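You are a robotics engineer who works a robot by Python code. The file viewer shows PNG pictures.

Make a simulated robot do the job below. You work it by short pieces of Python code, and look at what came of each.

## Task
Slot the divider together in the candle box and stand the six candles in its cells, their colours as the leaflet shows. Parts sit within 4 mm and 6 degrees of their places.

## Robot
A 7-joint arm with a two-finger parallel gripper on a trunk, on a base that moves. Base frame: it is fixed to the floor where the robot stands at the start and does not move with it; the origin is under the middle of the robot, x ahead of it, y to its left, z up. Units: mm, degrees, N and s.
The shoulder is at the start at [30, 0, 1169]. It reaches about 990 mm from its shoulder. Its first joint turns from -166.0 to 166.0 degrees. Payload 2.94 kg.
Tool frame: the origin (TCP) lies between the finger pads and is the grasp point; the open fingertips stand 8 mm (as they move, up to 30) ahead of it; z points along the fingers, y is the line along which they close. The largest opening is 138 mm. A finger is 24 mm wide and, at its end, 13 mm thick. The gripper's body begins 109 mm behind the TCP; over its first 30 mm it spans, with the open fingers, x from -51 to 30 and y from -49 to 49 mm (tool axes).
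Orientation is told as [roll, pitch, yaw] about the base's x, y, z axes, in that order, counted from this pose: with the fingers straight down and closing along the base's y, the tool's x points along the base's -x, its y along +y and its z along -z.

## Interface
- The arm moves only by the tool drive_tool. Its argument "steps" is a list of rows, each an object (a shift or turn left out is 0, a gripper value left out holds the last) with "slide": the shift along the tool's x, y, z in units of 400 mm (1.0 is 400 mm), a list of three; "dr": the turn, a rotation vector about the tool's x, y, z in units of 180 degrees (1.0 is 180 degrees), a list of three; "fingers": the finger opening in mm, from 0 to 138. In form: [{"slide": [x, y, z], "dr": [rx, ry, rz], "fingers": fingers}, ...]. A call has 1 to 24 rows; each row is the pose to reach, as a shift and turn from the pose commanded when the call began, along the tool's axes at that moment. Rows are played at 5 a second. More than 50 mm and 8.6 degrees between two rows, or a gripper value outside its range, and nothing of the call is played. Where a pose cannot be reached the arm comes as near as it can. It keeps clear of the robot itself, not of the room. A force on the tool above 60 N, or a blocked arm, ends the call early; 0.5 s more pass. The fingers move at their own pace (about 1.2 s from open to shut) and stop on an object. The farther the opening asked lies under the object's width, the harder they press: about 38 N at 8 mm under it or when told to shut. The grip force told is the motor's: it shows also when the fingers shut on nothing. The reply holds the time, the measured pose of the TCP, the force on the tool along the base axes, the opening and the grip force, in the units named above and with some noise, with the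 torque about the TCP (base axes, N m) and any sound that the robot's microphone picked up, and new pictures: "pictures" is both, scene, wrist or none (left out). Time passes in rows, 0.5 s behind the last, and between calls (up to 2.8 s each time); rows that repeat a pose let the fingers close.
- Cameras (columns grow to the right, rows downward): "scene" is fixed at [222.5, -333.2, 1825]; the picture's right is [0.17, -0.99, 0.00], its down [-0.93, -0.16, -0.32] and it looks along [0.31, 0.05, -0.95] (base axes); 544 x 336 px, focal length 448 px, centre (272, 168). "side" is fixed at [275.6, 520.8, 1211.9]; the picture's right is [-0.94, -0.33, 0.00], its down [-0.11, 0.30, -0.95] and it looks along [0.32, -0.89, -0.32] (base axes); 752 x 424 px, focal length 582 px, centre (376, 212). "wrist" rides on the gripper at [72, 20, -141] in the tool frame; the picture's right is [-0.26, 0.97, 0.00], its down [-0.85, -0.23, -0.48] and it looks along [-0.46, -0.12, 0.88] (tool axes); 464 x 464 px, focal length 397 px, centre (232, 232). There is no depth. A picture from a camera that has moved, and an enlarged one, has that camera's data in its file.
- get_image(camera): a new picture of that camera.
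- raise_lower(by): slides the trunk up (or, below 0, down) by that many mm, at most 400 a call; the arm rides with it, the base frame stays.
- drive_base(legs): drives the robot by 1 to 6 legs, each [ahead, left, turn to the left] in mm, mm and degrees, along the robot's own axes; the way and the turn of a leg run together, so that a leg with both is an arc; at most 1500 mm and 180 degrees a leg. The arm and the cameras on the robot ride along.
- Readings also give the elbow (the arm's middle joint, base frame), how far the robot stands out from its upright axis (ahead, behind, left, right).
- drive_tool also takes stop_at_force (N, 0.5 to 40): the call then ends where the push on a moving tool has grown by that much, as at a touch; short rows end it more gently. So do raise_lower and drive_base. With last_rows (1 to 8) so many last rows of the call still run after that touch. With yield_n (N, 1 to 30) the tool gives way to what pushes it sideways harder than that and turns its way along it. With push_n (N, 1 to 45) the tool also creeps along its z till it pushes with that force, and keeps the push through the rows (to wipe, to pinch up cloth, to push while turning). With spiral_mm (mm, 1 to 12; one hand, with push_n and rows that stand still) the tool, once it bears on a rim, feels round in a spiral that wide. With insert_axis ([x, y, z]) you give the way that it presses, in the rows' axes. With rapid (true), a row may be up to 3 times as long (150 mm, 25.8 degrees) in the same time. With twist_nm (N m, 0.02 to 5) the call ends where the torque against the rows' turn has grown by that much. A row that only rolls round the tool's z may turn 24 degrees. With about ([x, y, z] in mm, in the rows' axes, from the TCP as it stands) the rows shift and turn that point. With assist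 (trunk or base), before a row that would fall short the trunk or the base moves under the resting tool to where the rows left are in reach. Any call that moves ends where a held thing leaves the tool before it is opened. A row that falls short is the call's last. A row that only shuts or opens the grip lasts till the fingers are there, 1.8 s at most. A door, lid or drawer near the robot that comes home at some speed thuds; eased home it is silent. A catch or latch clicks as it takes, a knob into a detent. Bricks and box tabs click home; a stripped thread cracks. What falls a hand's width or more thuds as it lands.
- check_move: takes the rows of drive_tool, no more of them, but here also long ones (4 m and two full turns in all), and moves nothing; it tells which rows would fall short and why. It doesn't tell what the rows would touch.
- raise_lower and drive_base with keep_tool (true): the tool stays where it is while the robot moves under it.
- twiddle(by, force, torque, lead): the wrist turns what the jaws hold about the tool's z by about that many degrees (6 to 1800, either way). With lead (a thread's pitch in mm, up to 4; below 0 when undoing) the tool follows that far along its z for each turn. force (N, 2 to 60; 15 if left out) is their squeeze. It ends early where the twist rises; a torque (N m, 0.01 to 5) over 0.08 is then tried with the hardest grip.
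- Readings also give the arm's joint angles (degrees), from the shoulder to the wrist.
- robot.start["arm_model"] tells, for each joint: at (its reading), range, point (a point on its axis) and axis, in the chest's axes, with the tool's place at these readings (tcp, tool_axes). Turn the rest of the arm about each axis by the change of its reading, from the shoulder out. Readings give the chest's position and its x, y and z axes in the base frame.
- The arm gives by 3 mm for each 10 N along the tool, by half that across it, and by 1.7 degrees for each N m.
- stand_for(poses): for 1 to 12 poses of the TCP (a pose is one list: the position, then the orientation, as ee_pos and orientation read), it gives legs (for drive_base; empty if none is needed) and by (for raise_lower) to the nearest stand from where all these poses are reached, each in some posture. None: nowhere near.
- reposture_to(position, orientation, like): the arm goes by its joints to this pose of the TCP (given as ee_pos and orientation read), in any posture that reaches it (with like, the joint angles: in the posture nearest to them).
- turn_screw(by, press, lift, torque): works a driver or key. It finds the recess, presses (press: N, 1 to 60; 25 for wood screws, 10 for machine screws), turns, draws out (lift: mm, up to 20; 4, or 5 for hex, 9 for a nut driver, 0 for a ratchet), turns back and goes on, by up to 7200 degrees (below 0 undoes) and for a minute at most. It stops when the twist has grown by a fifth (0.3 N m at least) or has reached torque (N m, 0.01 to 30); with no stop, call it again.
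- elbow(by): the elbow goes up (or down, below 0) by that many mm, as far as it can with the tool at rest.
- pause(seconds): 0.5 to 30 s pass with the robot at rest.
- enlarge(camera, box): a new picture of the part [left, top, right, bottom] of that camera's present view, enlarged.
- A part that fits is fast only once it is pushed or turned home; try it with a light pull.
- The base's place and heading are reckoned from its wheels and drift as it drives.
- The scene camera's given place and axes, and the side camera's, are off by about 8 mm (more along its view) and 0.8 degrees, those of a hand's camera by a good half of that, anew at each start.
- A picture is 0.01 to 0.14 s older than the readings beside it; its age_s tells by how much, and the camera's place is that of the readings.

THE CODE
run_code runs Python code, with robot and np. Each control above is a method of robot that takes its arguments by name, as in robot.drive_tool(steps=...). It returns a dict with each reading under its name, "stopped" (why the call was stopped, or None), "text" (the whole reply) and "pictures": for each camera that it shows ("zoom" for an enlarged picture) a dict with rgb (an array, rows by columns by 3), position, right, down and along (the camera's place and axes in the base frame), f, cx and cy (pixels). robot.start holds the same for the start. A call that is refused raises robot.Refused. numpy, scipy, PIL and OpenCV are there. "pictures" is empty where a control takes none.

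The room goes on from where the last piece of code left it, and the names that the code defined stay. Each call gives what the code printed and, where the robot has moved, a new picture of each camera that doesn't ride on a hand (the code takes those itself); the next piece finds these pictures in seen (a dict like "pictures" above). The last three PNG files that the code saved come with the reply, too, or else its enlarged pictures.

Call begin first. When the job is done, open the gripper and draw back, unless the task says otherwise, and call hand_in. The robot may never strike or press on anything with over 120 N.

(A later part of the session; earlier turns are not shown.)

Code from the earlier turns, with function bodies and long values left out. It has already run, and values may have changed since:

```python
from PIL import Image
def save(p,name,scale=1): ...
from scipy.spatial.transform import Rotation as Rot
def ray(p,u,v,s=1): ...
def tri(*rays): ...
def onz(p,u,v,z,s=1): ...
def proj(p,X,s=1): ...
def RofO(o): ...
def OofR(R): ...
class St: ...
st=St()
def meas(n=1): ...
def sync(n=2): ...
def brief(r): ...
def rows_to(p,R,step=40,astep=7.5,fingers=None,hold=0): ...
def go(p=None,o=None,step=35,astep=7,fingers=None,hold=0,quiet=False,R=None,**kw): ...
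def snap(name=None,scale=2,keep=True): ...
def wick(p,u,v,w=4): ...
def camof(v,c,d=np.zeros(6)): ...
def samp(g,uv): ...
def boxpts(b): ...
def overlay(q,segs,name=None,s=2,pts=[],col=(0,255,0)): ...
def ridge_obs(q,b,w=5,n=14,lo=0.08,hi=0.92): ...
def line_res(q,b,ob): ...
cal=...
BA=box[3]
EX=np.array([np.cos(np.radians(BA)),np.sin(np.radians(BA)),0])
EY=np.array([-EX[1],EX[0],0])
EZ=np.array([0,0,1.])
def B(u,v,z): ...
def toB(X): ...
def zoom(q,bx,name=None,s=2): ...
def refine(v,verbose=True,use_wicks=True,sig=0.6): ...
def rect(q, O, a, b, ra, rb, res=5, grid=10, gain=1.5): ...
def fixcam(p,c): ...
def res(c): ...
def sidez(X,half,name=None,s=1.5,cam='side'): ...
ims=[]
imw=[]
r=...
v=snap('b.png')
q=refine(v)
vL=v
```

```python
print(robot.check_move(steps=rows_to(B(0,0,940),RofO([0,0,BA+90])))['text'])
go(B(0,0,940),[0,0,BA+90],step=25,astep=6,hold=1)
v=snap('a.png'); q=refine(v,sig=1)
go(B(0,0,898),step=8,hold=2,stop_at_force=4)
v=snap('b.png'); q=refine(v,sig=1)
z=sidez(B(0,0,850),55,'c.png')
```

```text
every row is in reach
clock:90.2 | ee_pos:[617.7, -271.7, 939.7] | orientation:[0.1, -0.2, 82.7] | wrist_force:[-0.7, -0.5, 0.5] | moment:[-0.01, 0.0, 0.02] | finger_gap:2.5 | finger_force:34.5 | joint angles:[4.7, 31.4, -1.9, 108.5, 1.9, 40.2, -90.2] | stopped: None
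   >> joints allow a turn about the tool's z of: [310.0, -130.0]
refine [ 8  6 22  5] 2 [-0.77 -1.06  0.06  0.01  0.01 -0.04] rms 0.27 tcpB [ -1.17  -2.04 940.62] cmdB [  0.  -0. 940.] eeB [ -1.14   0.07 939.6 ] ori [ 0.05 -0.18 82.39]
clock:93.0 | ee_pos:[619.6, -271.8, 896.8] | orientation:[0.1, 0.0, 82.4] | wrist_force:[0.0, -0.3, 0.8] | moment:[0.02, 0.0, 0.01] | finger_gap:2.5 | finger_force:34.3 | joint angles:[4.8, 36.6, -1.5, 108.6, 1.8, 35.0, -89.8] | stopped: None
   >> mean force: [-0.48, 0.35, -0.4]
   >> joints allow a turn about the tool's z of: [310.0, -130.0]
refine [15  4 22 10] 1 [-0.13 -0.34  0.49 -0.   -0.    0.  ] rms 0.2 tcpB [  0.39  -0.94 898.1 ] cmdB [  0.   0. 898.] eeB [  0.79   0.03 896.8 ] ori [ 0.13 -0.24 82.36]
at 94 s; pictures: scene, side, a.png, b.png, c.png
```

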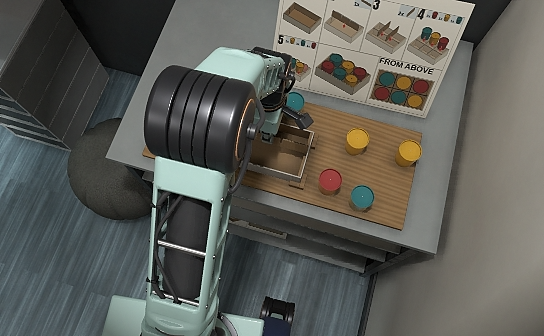

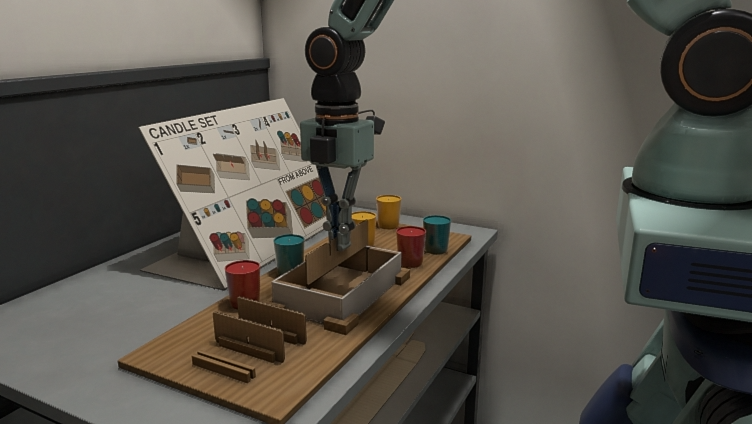

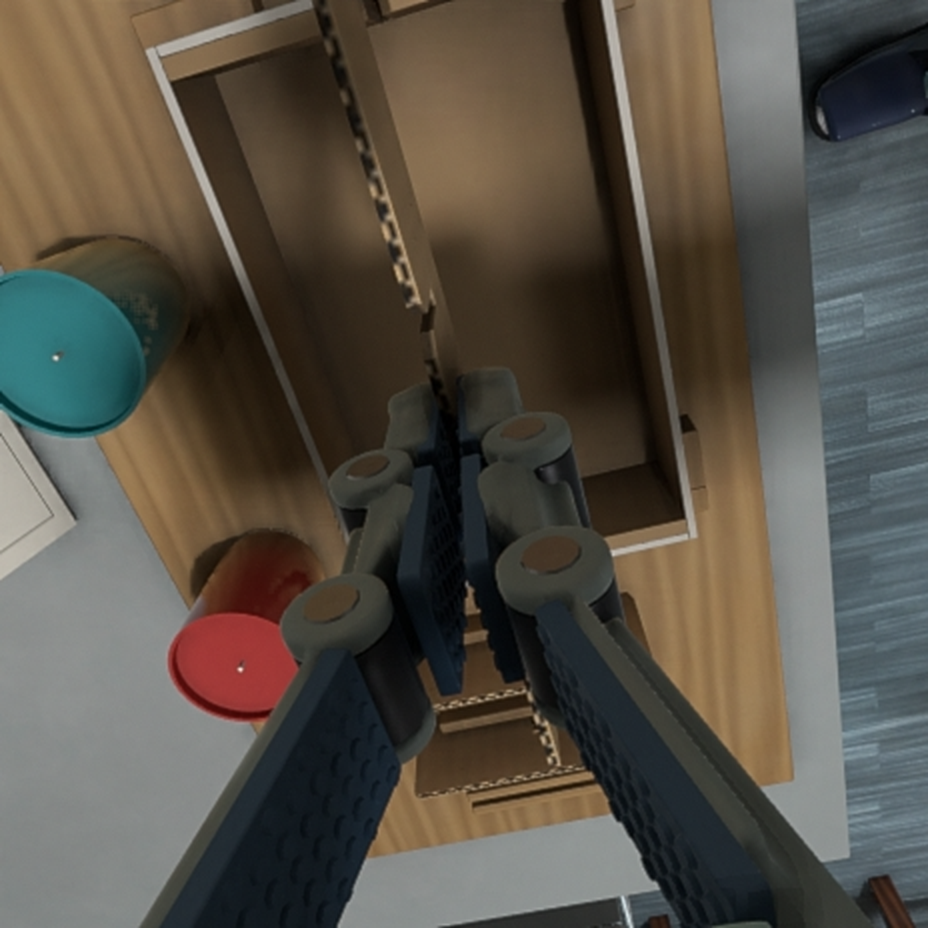

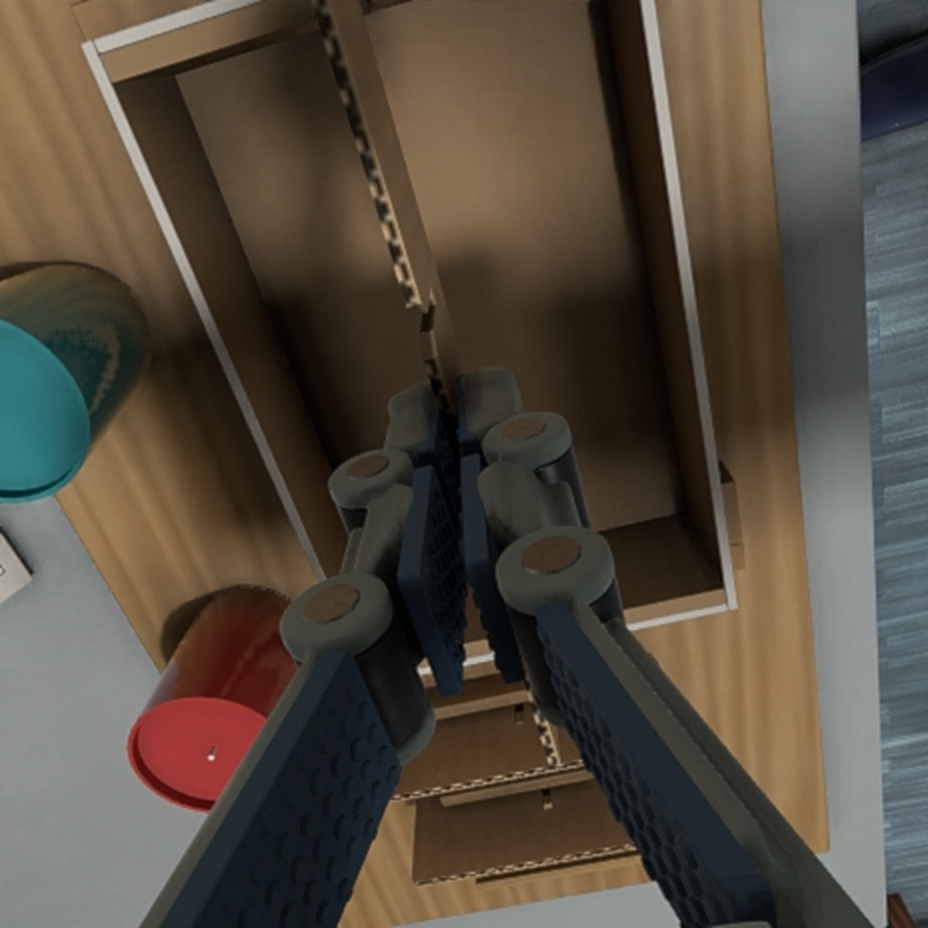

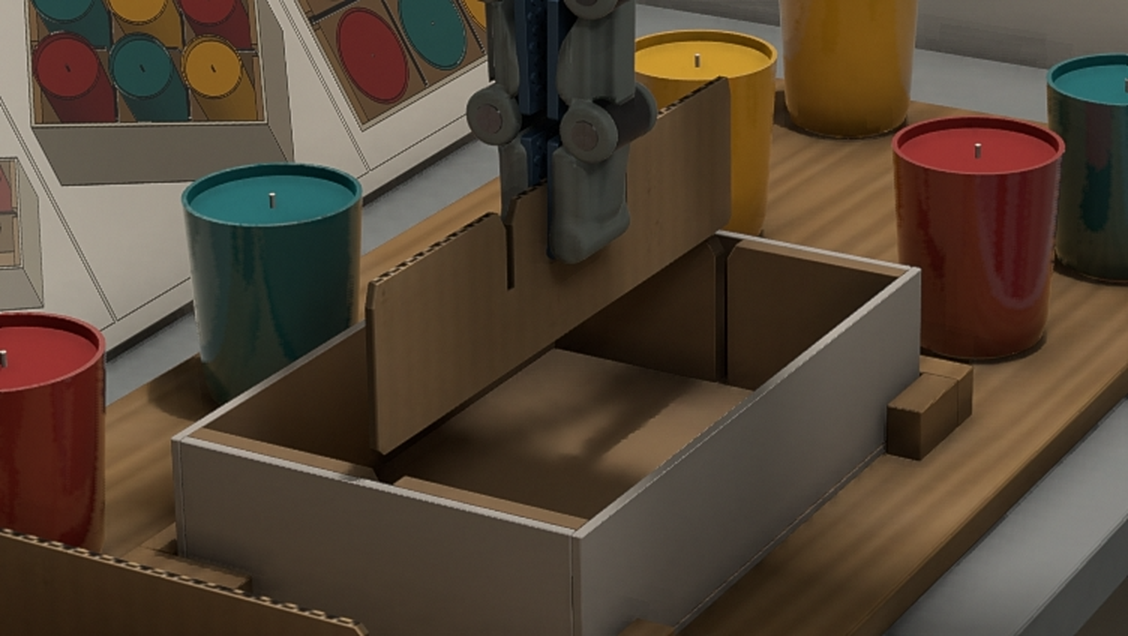

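```python
im1=rect(q,B(0,0,q['tp'][2]-3.5),-EY,EX,(-100,100),(-15,15),res=6,grid=5)
im2=rect(z,B(-1.6,0,0),-EY,EZ,(-100,100),(835,905),res=6,grid=10)
qL=camof(vL,cal)
im3=rect(qL,qL['tp']+qL['tR'][:,2]*3.5,qL['tR'][:,0],-qL['tR'][:,1],(-100,100),(-15,15),res=6,grid=5)
Image.fromarray(np.vstack([im1,im3,im2])).save('a.png')
z1=sidez(B(0,92,845),14); z2=sidez(B(0,-92,845),14)
Image.fromarray(np.hstack([z1['rgb'],z2['rgb']])).save('b.png')
```

```text
at 94 s; pictures: a.png, b.png
```

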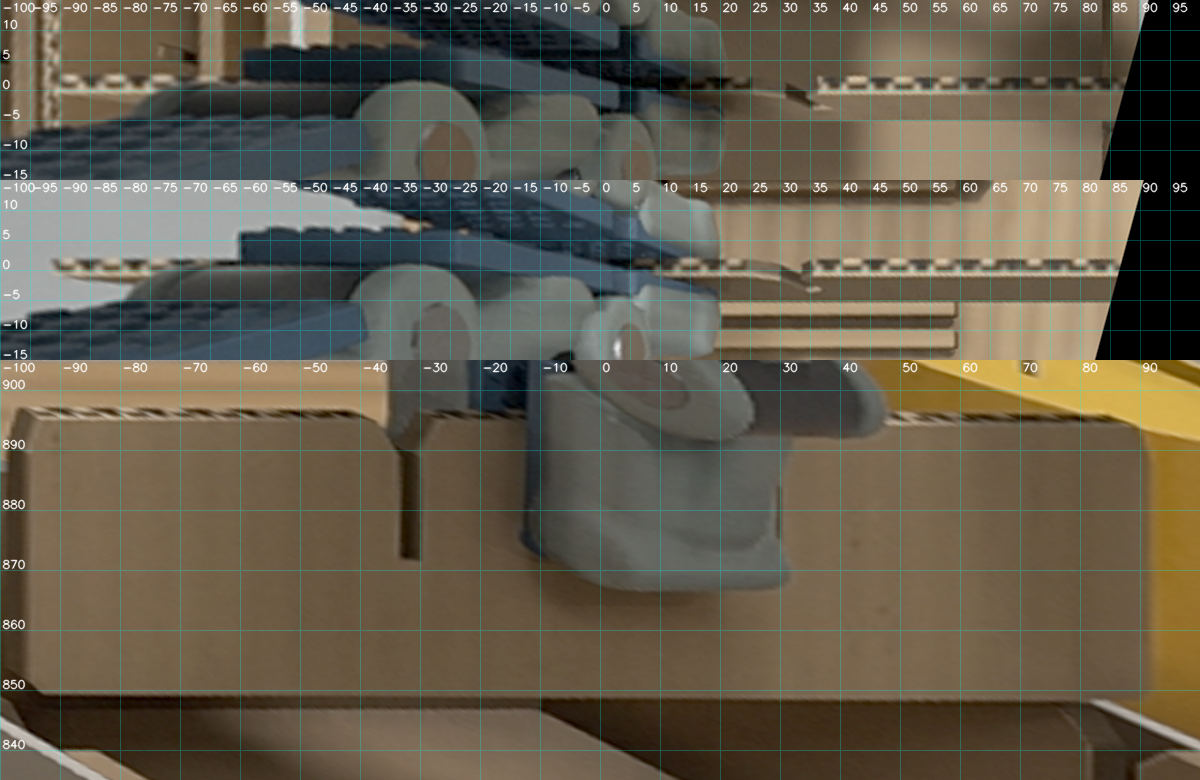

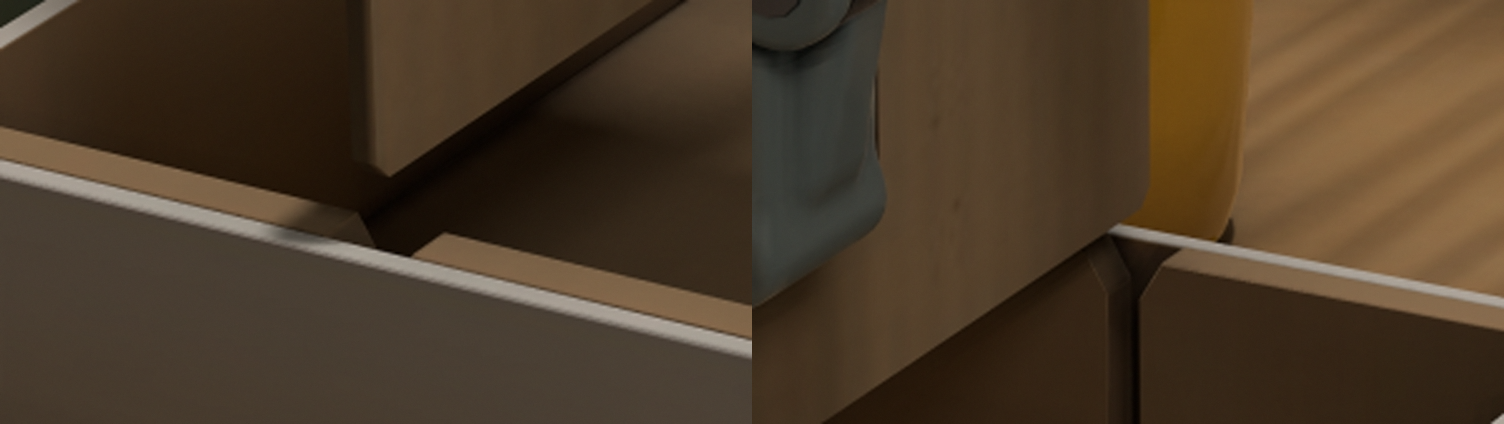

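```python
go(B(-0.8,0.4,896),step=3,hold=1,quiet=True)
r=go(B(-0.8,0.4,882),step=2,hold=3,stop_at_force=6)
v=snap('a.png'); q=refine(v,sig=1)
z=sidez(B(0,0,850),55,'c.png')
```

```text
clock:96.3 | ee_pos:[617.5, -269.8, 882.7] | orientation:[0.1, 0.0, 82.4] | wrist_force:[-0.1, 0.5, -0.6] | moment:[-0.01, 0.01, 0.01] | finger_gap:2.5 | finger_force:35.0 | joint angles:[4.8, 38.3, -1.3, 108.8, 1.7, 33.0, -89.6] | stopped: None
   >> mean force: [0.2, -0.52, 0.07]
   >> joints allow a turn about the tool's z of: [310.0, -130.0]
refine [16  3 22 11] 1 [ 0.1   0.7  -1.08  0.03 -0.01 -0.04] rms 0.36 tcpB [ -0.69   0.04 882.68] cmdB [ -0.8   0.4 882. ] eeB [ -1.66   1.72 882.7 ] ori [ 0.19 -0.15 82.39]
at 97 s; pictures: scene, side, a.png, c.png
```

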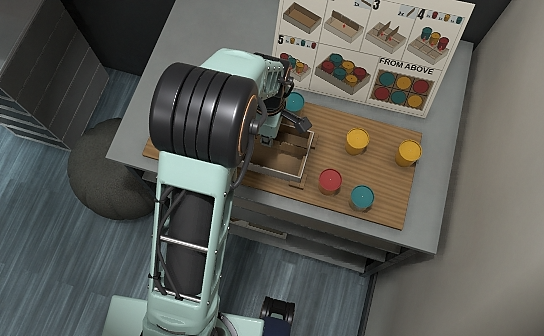

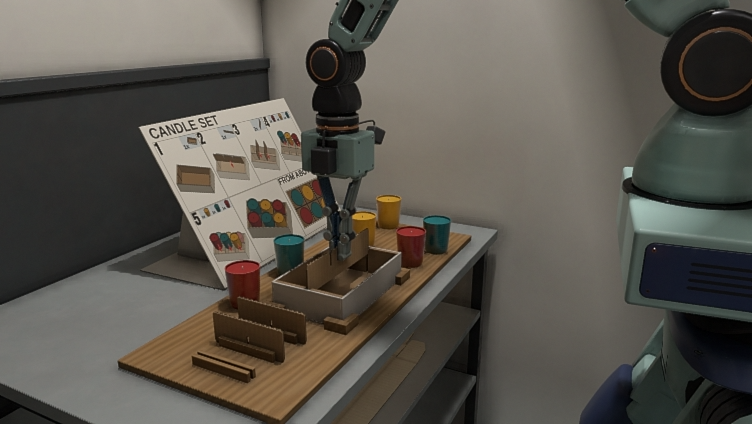

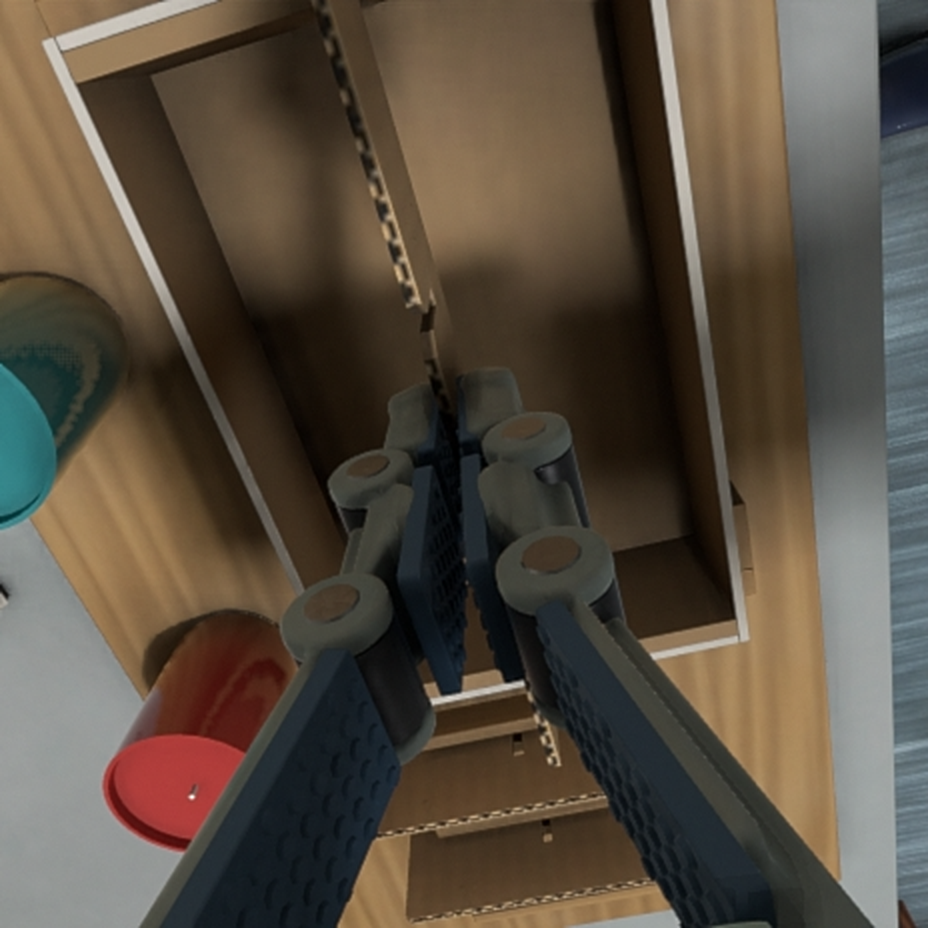

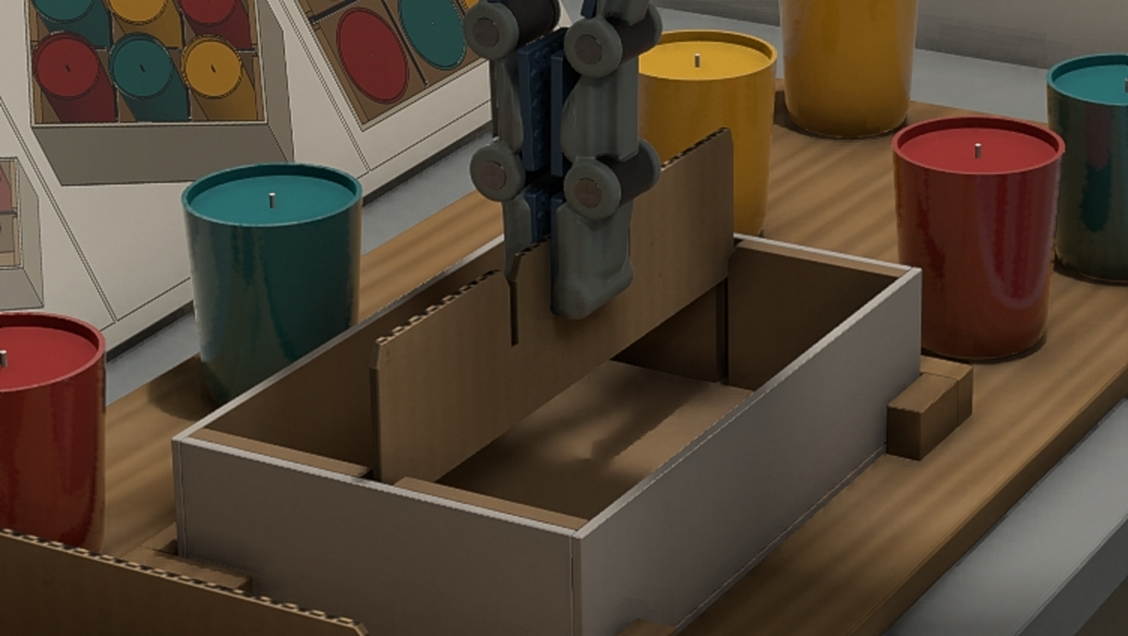

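```python
r=go(B(-0.8,0.4,852),step=3,hold=2,stop_at_force=8)
if not r['stopped']:
    r=go(B(-0.8,0.4,844),step=1,hold=2,stop_at_force=5)
v=snap('a.png'); q=refine(v,sig=1); brief(st.last)
z=sidez(B(0,0,840),55,'c.png')
```

```text
clock:99.5 | ee_pos:[617.8, -270.8, 852.2] | orientation:[0.1, 0.0, 82.4] | wrist_force:[-1.4, 0.1, -0.6] | moment:[0.01, 0.0, 0.04] | finger_gap:2.5 | finger_force:35.2 | joint angles:[5.1, 42.2, -1.0, 108.5, 1.6, 29.4, -89.6] | stopped: None
   >> mean force: [0.06, -0.26, -0.3]
   >> joints allow a turn about the tool's z of: [310.0, -130.0]
clock:101.7 | ee_pos:[616.1, -269.4, 847.4] | orientation:[0.0, 0.2, 82.4] | wrist_force:[1.0, -0.1, 0.6] | moment:[0.04, 0.0, 0.03] | finger_gap:2.5 | finger_force:34.8 | joint angles:[4.5, 42.9, -1.3, 108.5, 1.3, 28.8, -89.0] | stopped: stopped in row 8: the force on the tool changed by as much as was asked; the commanded pose now lies on the row's line, as far along as the tool got
   >> joints allow a turn about the tool's z of: [310.0, -130.0]
   >> stopped in row 8: the force on the tool changed by as much as was asked; the commanded pose now lies on the row's line, as far along as the tool got
refine [14  0 15 15] 1 [ 1.78  0.68 -0.27 -0.    0.01  0.06] rms 0.59 tcpB [ -0.87   0.91 846.39] cmdB [ -3.1    1.93 847.4 ] eeB [ -3.1    1.93 847.4 ] ori [ 0.08  0.22 82.42]
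clock:101.7 | ee_pos:[616.1, -269.4, 847.4] | orientation:[0.0, 0.2, 82.4] | wrist_force:[1.0, -0.1, 0.6] | moment:[0.04, 0.0, 0.03] | finger_gap:2.5 | finger_force:34.8 | joint angles:[4.5, 42.9, -1.3, 108.5, 1.3, 28.8, -89.0] | stopped: stopped in row 8: the force on the tool changed by as much as was asked; the commanded pose now lies on the row's line, as far along as the tool got
   >> joints allow a turn about the tool's z of: [310.0, -130.0]
   >> stopped in row 8: the force on the tool changed by as much as was asked; the commanded pose now lies on the row's line, as far along as the tool got
at 102 s; pictures: scene, side, a.png, c.png
```

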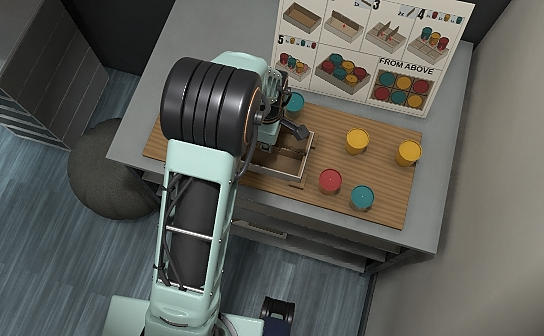

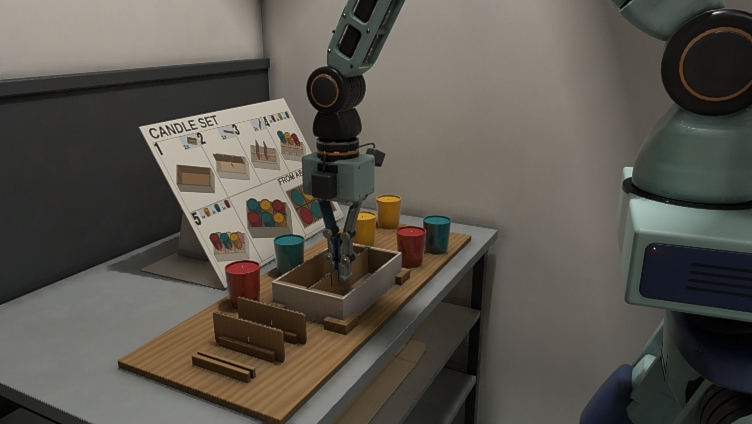

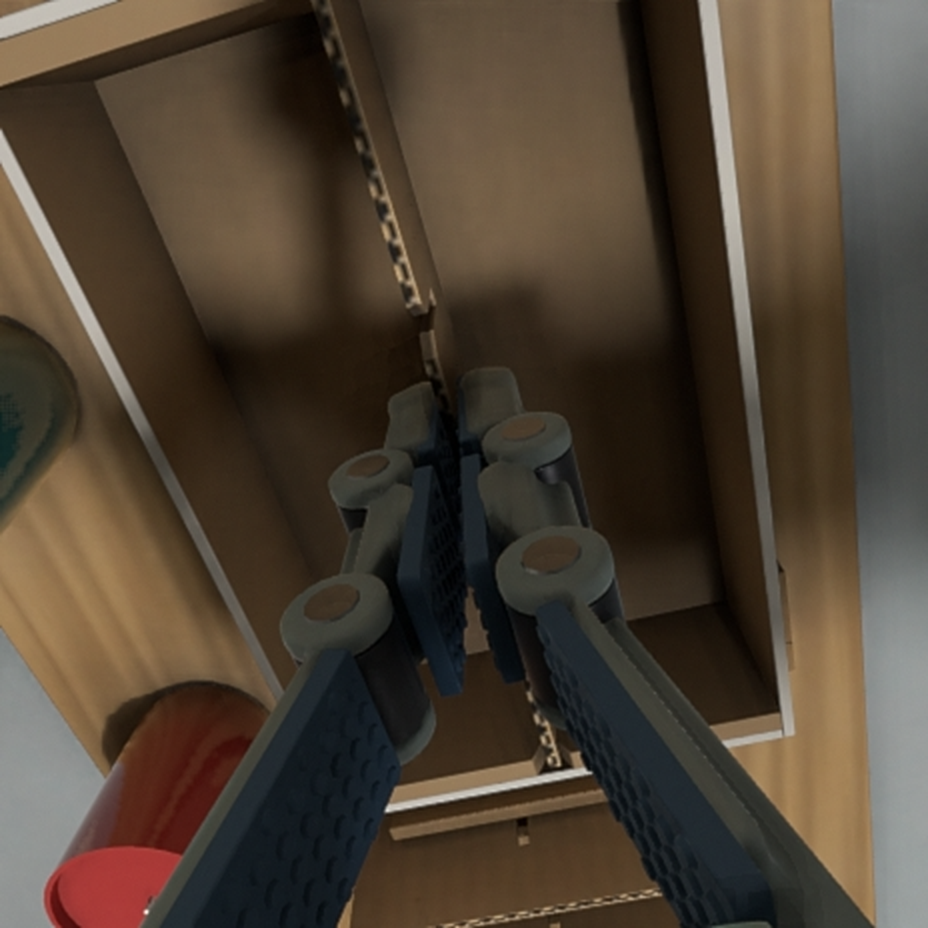

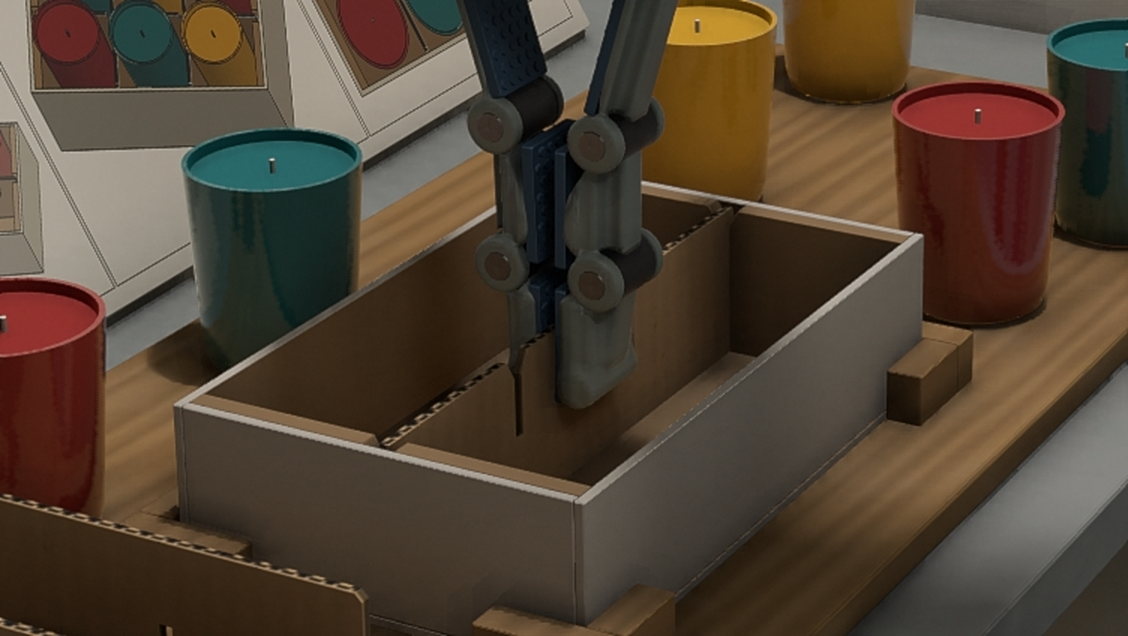

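```python
st.p=B(-0.8,0.4,846.4); st.R=RofO([0,0,BA+90])
def go(p=None,o=None,step=35,astep=7,fingers=None,hold=0,quiet=False,R=None,**kw):
    p=st.p.copy() if p is None else np.array(p,float)
    if R is None: R=st.R.copy() if o is None else RofO(o)
    while True:
        rows=rows_to(p,R,step,astep,fingers,hold)
        part=len(rows)>24
        rows=rows[:24]
        r=robot.drive_tool(steps=rows,**kw); st.last=r
        dp=st.R@np.array(rows[-1]['slide'])*400; rv=np.array(rows[-1]['dr'])*180
        if r['stopped']:
            brief(r)
            if 'lies on the row' in r['stopped'] and np.linalg.norm(dp)>0.5:
                t=np.clip((np.array(r['ee_pos'])-st.p)@dp/(dp@dp),0,1)
                st.p=st.p+dp*t; st.R=st.R@Rot.from_rotvec(rv*t,degrees=True).as_matrix()
            else:
                st.p=np.array(r['ee_pos']); st.R=RofO(r['orientation'])
            return r
        st.p=st.p+dp
        st.R=st.R@Rot.from_rotvec(rv,degrees=True).as_matrix()
        if not part: break
    if not quiet: brief(r)
    return r
def brief(r):
    print('t',r['clock'],'B',toB(r['ee_pos']),'ori',r['orientation'],'F',r.get('mean force',r['wrist_force']),'M',r['moment'],'gap',r['finger_gap'],r['finger_force'],'q',r['joint angles'])
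    known=('clock','ee_pos','orientation','wrist_force','moment','finger_','joint angles','elbow','trunk','robot x','stands','chest','joints allow','mean force')
    for l in r['text'].split('\n'):
        if not l.startswith(known): print('   >>',l)
go(fingers=16,hold=3)
go(st.p+[0,0,40],step=6,stop_at_force=6)
go(B(-20,-20,935),[0,0,BA+15],fingers=100,hold=1)
v=snap('a.png'); q=refine(v,sig=1); v1=v
go(B(-20,30,935),[0,0,BA-15],hold=1)
v=snap('b.png'); q2=refine(v,sig=1); v2=v
Image.fromarray(np.vstack([rect(x,B(0,0,843),-EY,EX,(-105,105),(-25,25),res=6,grid=5) for x in (q,q2)])).save('c.png')
```

```text
t 103.5 B [ -3.     1.94 847.4 ] ori [0.0, 0.2, 82.4] F [-0.14, -0.18, -0.11] M [-0.01, 0.01, 0.0] gap 16.3 0.0 q [4.5, 42.9, -1.3, 108.4, 1.3, 28.8, -89.0]
t 105.5 B [ -1.22   1.47 886.  ] ori [0.0, 0.2, 82.4] F [-0.3, -0.7, 0.6] M [0.02, -0.02, 0.0] gap 16.3 0.0 q [4.7, 37.8, -1.2, 108.9, 0.9, 33.4, -88.7]
t 108.3 B [-22.01 -18.14 934.4 ] ori [0.0, -0.1, 7.5] F [0.0, -0.6, 0.0] M [0.03, 0.0, -0.01] gap 100.2 0.0 q [-9.1, 31.6, -21.2, 112.8, 17.7, 38.8, -30.6]
refine [11 16  9  9] 2 [ 0.4  -1.49 -0.38 -0.   -0.   -0.1 ] rms 0.5 tcpB [-19.74 -19.48 935.11] cmdB [-20. -20. 935.] eeB [-22.03 -18.04 934.7 ] ori [ 0.07 -0.04  7.68]
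t 110.3 B [-21.26  29.98 934.7 ] ori [-0.1, 0.0, -22.6] F [-0.3, 0.6, 0.1] M [0.04, -0.02, -0.06] gap 100.2 0.1 q [-20.7, 33.1, -27.8, 112.3, 23.2, 40.1, 1.3]
refine [17 13 21 15] 1 [ 0.83  0.92 -0.17  0.01  0.01 -0.02] rms 0.33 tcpB [-19.4   29.73 934.88] cmdB [-20.  30. 935.] eeB [-21.11  29.59 934.7 ] ori [ -0.02  -0.12 -22.5 ]
at 111 s; pictures: scene, side, a.png, b.png, c.png
```

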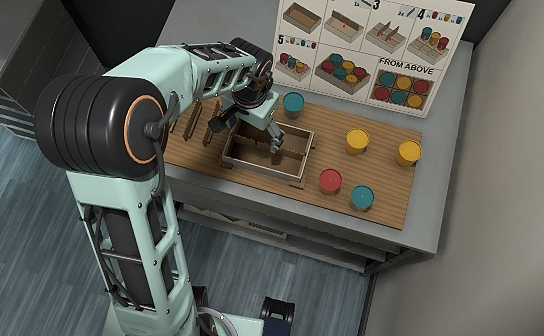

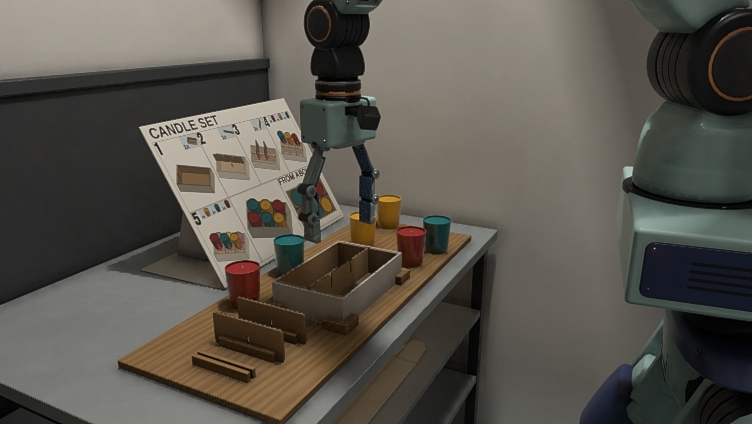

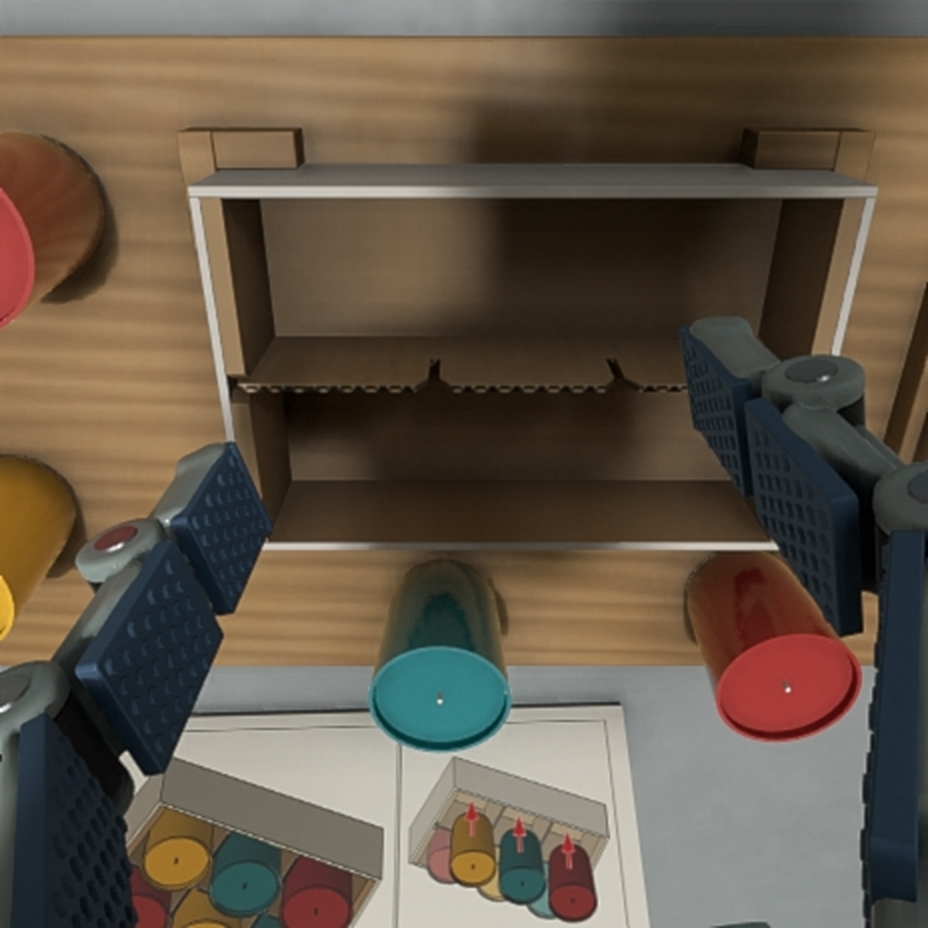

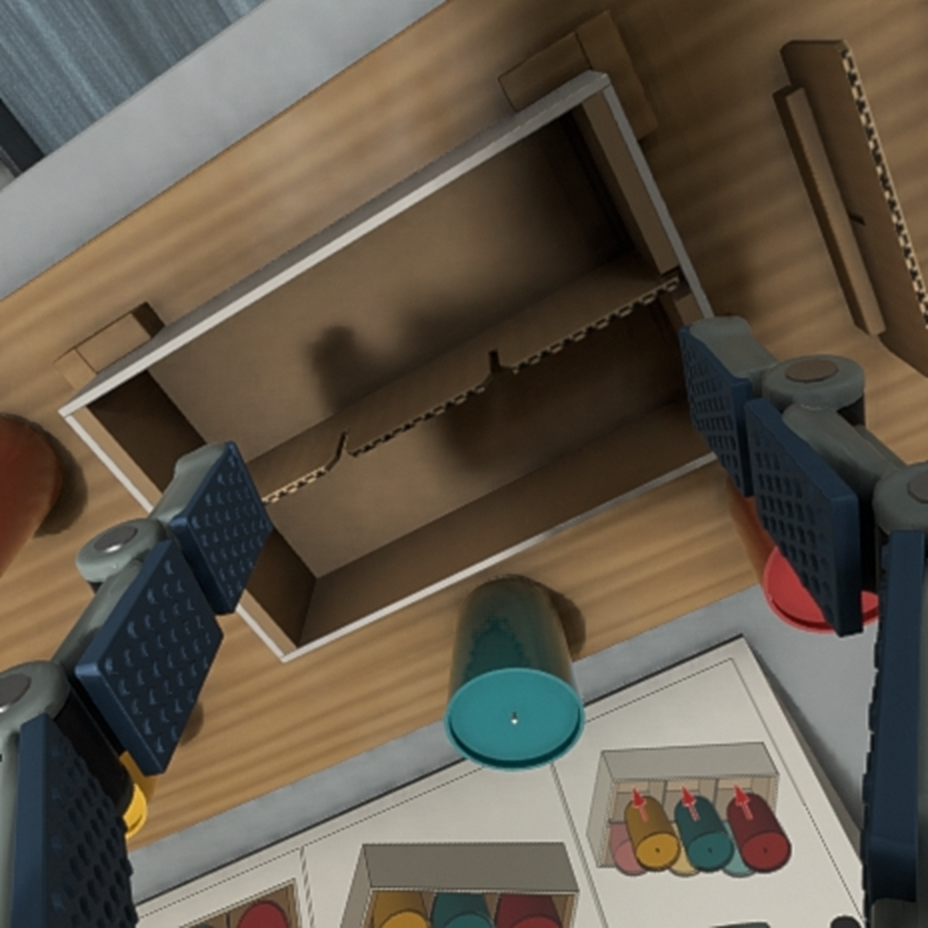

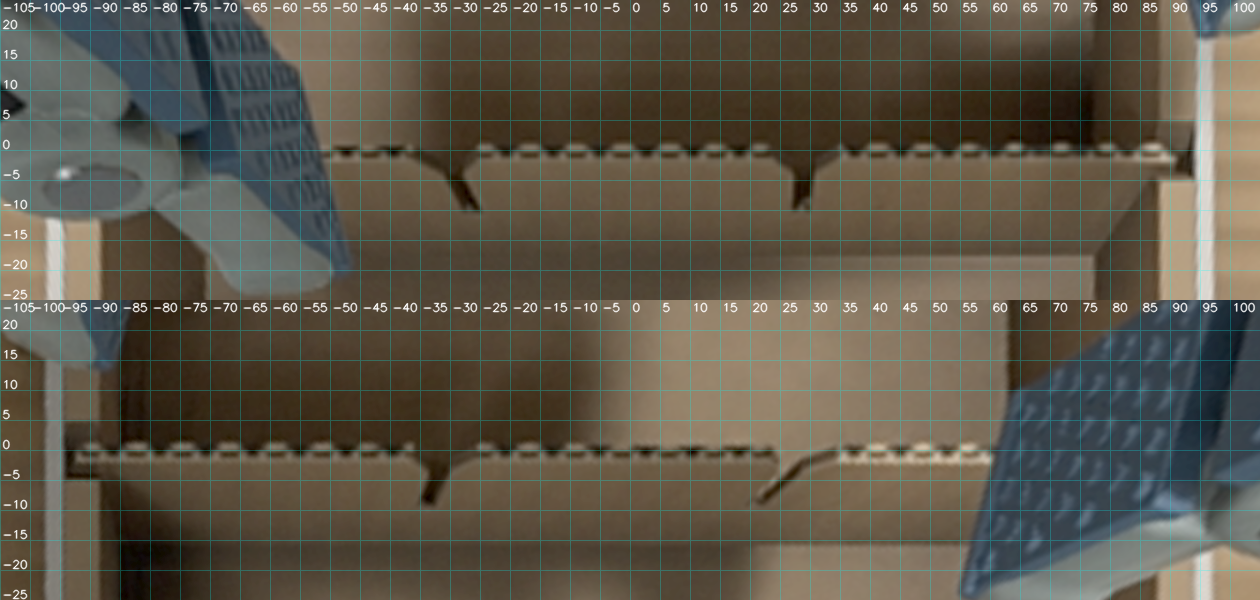

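```python
go(B(41.5,155.3,905),[0,0,BA],fingers=20,hold=2)
v=snap(); q=refine(v,sig=1)
r=go(B(41.5,155.3,846),step=8,stop_at_force=6,hold=2)
v=snap('a.png'); q=refine(v,sig=1)
Image.fromarray(rect(q,B(0,0,840),EX,EY,(-60,100),(135,215),res=6,grid=5)).save('b.png')
z=sidez(B(19.7,154.7,835),45,'c.png')
```

```text
t 112.4 B [ 39.37 155.78 904.5 ] ori [-0.3, 0.2, -7.7] F [0.75, 0.47, 0.29] M [0.01, 0.01, -0.05] gap 19.7 0.0 q [-25.9, 45.6, -21.3, 92.9, 21.0, 45.9, 3.3]
refine [11  0  1 24] 0 [ 1.37  0.21  0.05 -0.   -0.01 -0.01] rms 0.27 tcpB [ 41.32 155.42 904.61] cmdB [ 41.5 155.3 905. ] eeB [ 39.46 155.79 904.5 ] ori [-0.16  0.11 -7.74]
t 116.0 B [ 41.1  157.93 846.  ] ori [-0.2, 0.1, -7.8] F [-0.06, 0.12, -0.26] M [0.0, 0.0, -0.01] gap 19.7 0.1 q [-24.8, 52.0, -19.6, 92.1, 24.0, 40.4, 1.4]
refine [ 6  0  0 19] 0 [-0.37 -0.19 -0.08  0.   -0.01 -0.02] rms 0.33 tcpB [ 42.34 157.11 845.65] cmdB [ 41.5 155.3 846. ] eeB [ 41.11 157.83 846.  ] ori [-0.13  0.12 -7.79]
at 117 s; pictures: scene, side, a.png, b.png, c.png
```

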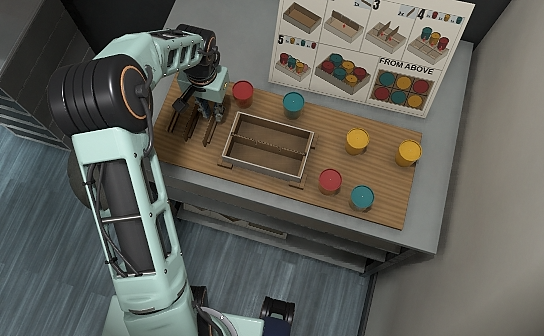

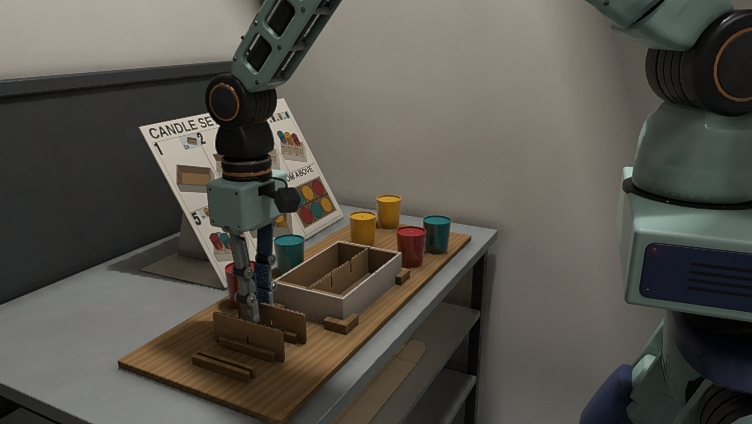

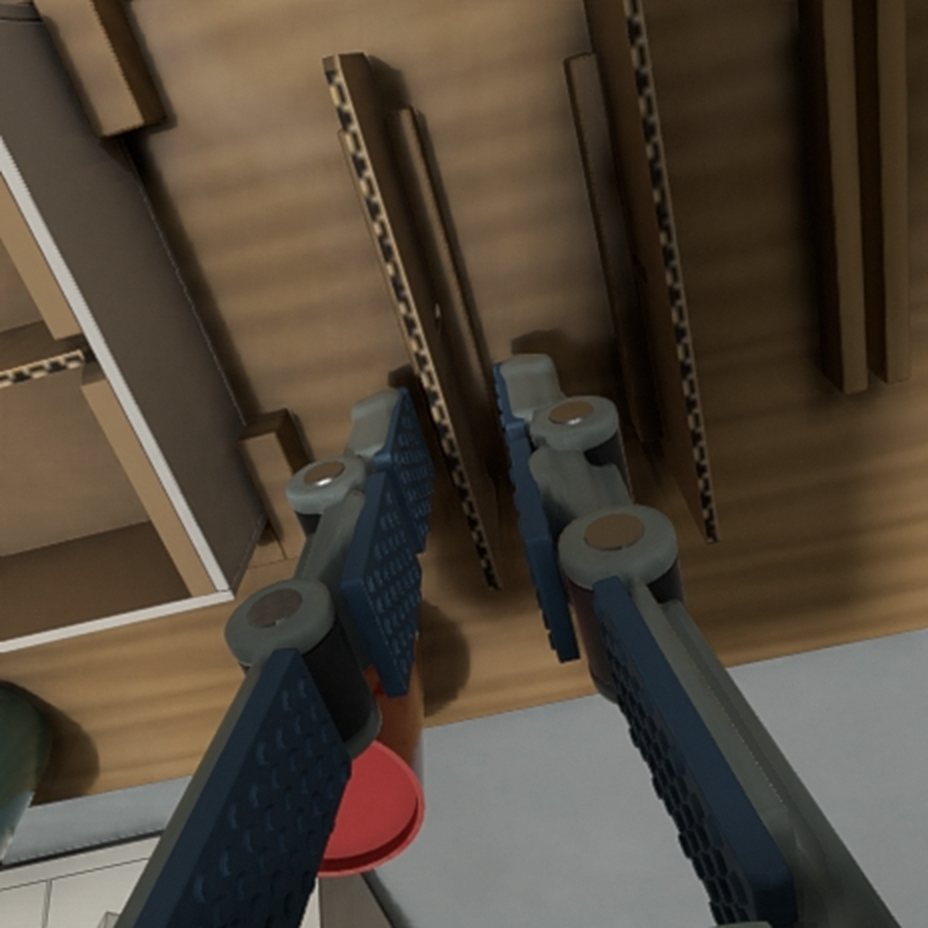

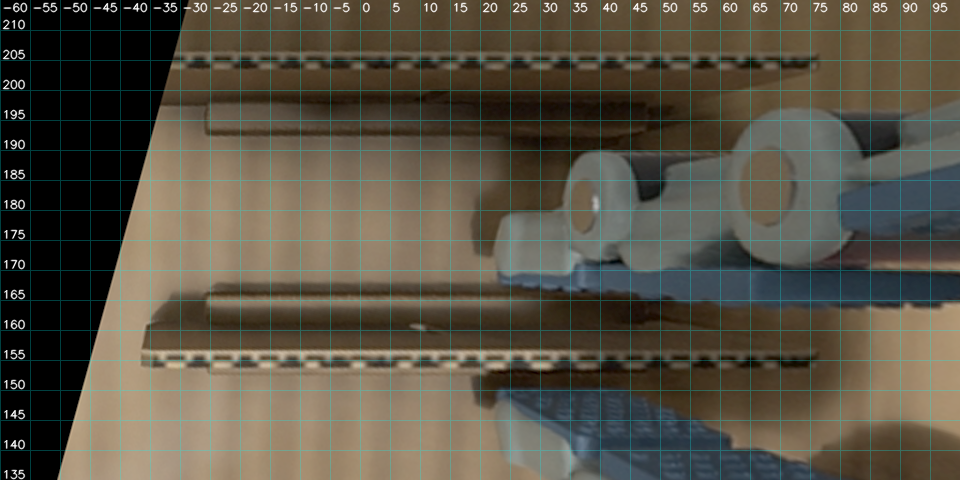

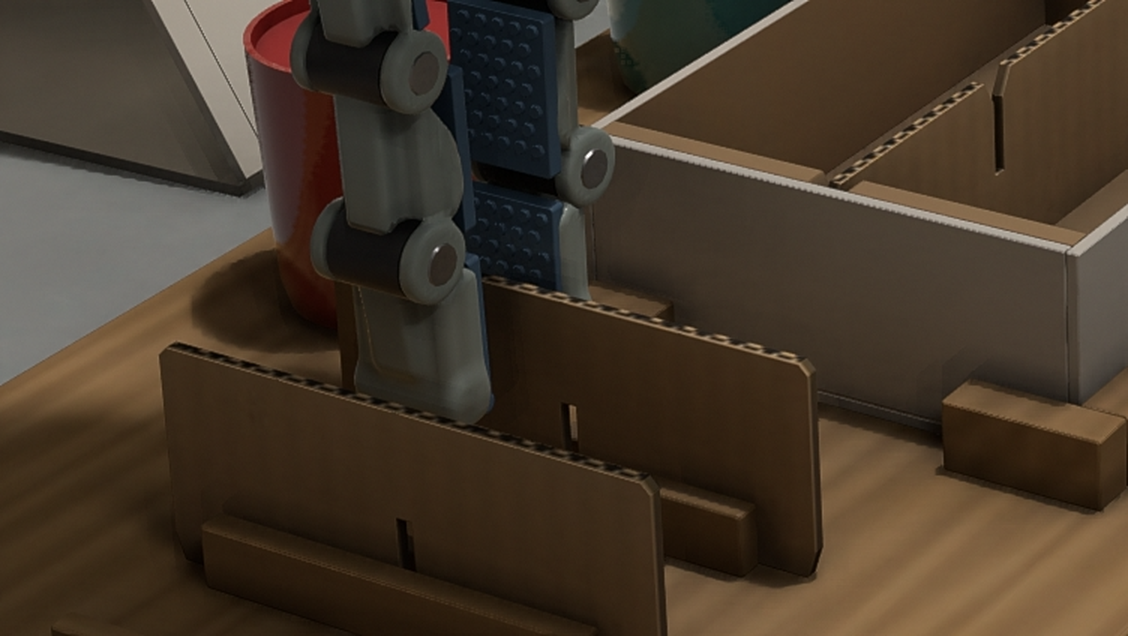

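```python
go(st.p-1.45*EY-0.5*EX,[0,0,BA+0.1],hold=3)
v=snap(); q=refine(v,sig=1)
off=toB(q['tp'])[1]-155.65
if abs(off)>0.7:
    go(st.p-off*EY,hold=3); v=snap(); q=refine(v,sig=1)
r=go(fingers=8,hold=2,quiet=True)
r=go(fingers=0,hold=4)
v=snap(); q=refine(v,sig=1); gripS=q
im1=rect(q,B(0,0,840),EX,EY,(-60,100),(140,170),res=6,grid=5)
r=go(st.p+[0,0,25],step=5,stop_at_force=15,hold=2)
if not r['stopped']:
    r=go(st.p+[0,0,60],step=20,hold=2)
v=snap('a.png'); q=refine(v,sig=1)
dz=gripS['tp'][2]-840; print('top below tcp',dz)
im2=rect(q,q['tp']+q['tR'][:,2]*dz,-q['tR'][:,0],q['tR'][:,1],(-100,60),(-15,15),res=6,grid=5)
Image.fromarray(np.vstack([im1,im2])).save('b.png')
z=sidez(st.p+[0,0,-25]-20*EX,40,'c.png')
```

```text
t 117.4 B [ 39.63 155.31 845.7 ] ori [-0.2, 0.1, -7.8] F [0.08, 0.02, 0.09] M [-0.04, -0.02, 0.03] gap 19.7 0.0 q [-24.6, 51.8, -19.5, 92.4, 24.0, 40.2, 1.2]
refine [ 6  0  0 20] 0 [ 0.55 -0.6   0.73 -0.01 -0.02 -0.03] rms 0.39 tcpB [ 41.65 155.21 846.33] cmdB [ 41.   153.85 846.  ] eeB [ 39.63 155.31 845.7 ] ori [-0.08  0.14 -7.8 ]
t 120.6 B [ 39.7  155.52 845.7 ] ori [-0.2, 0.2, -7.3] F [0.12, 0.32, -0.01] M [0.0, 0.01, -0.04] gap 2.6 34.8 q [-24.5, 51.8, -19.4, 92.4, 23.9, 40.2, 0.8]
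refine [ 6  0  0 20] 0 [-0.2   0.42 -0.38 -0.   -0.02 -0.03] rms 0.3 tcpB [ 41.49 155.56 846.54] cmdB [ 41.   153.85 846.  ] eeB [ 39.7  155.52 845.7 ] ori [-0.09  0.12 -7.42]
t 122.8 B [ 39.85 154.43 870.6 ] ori [-0.2, 0.2, -7.3] F [-0.23, -0.39, 0.42] M [0.04, -0.01, 0.03] gap 2.6 35.1 q [-25.1, 48.9, -20.3, 93.0, 22.8, 42.5, 1.4]
t 123.9 B [ 39.4  153.97 931.8 ] ori [-0.2, 0.2, -7.3] F [-0.14, 0.15, 0.67] M [0.0, 0.0, -0.02] gap 2.6 35.1 q [-26.5, 42.4, -22.4, 93.2, 19.9, 48.6, 3.3]
refine [13  0  4 24] 1 [ 0.47  0.37 -1.07  0.01 -0.01 -0.05] rms 0.44 tcpB [ 40.31 152.92 932.41] cmdB [ 41.   153.85 931.  ] eeB [ 39.4  153.97 931.5 ] ori [-0.07  0.16 -7.29]
top below tcp 6.537294918796647
at 125 s; pictures: scene, side, a.png, b.png, c.png
```

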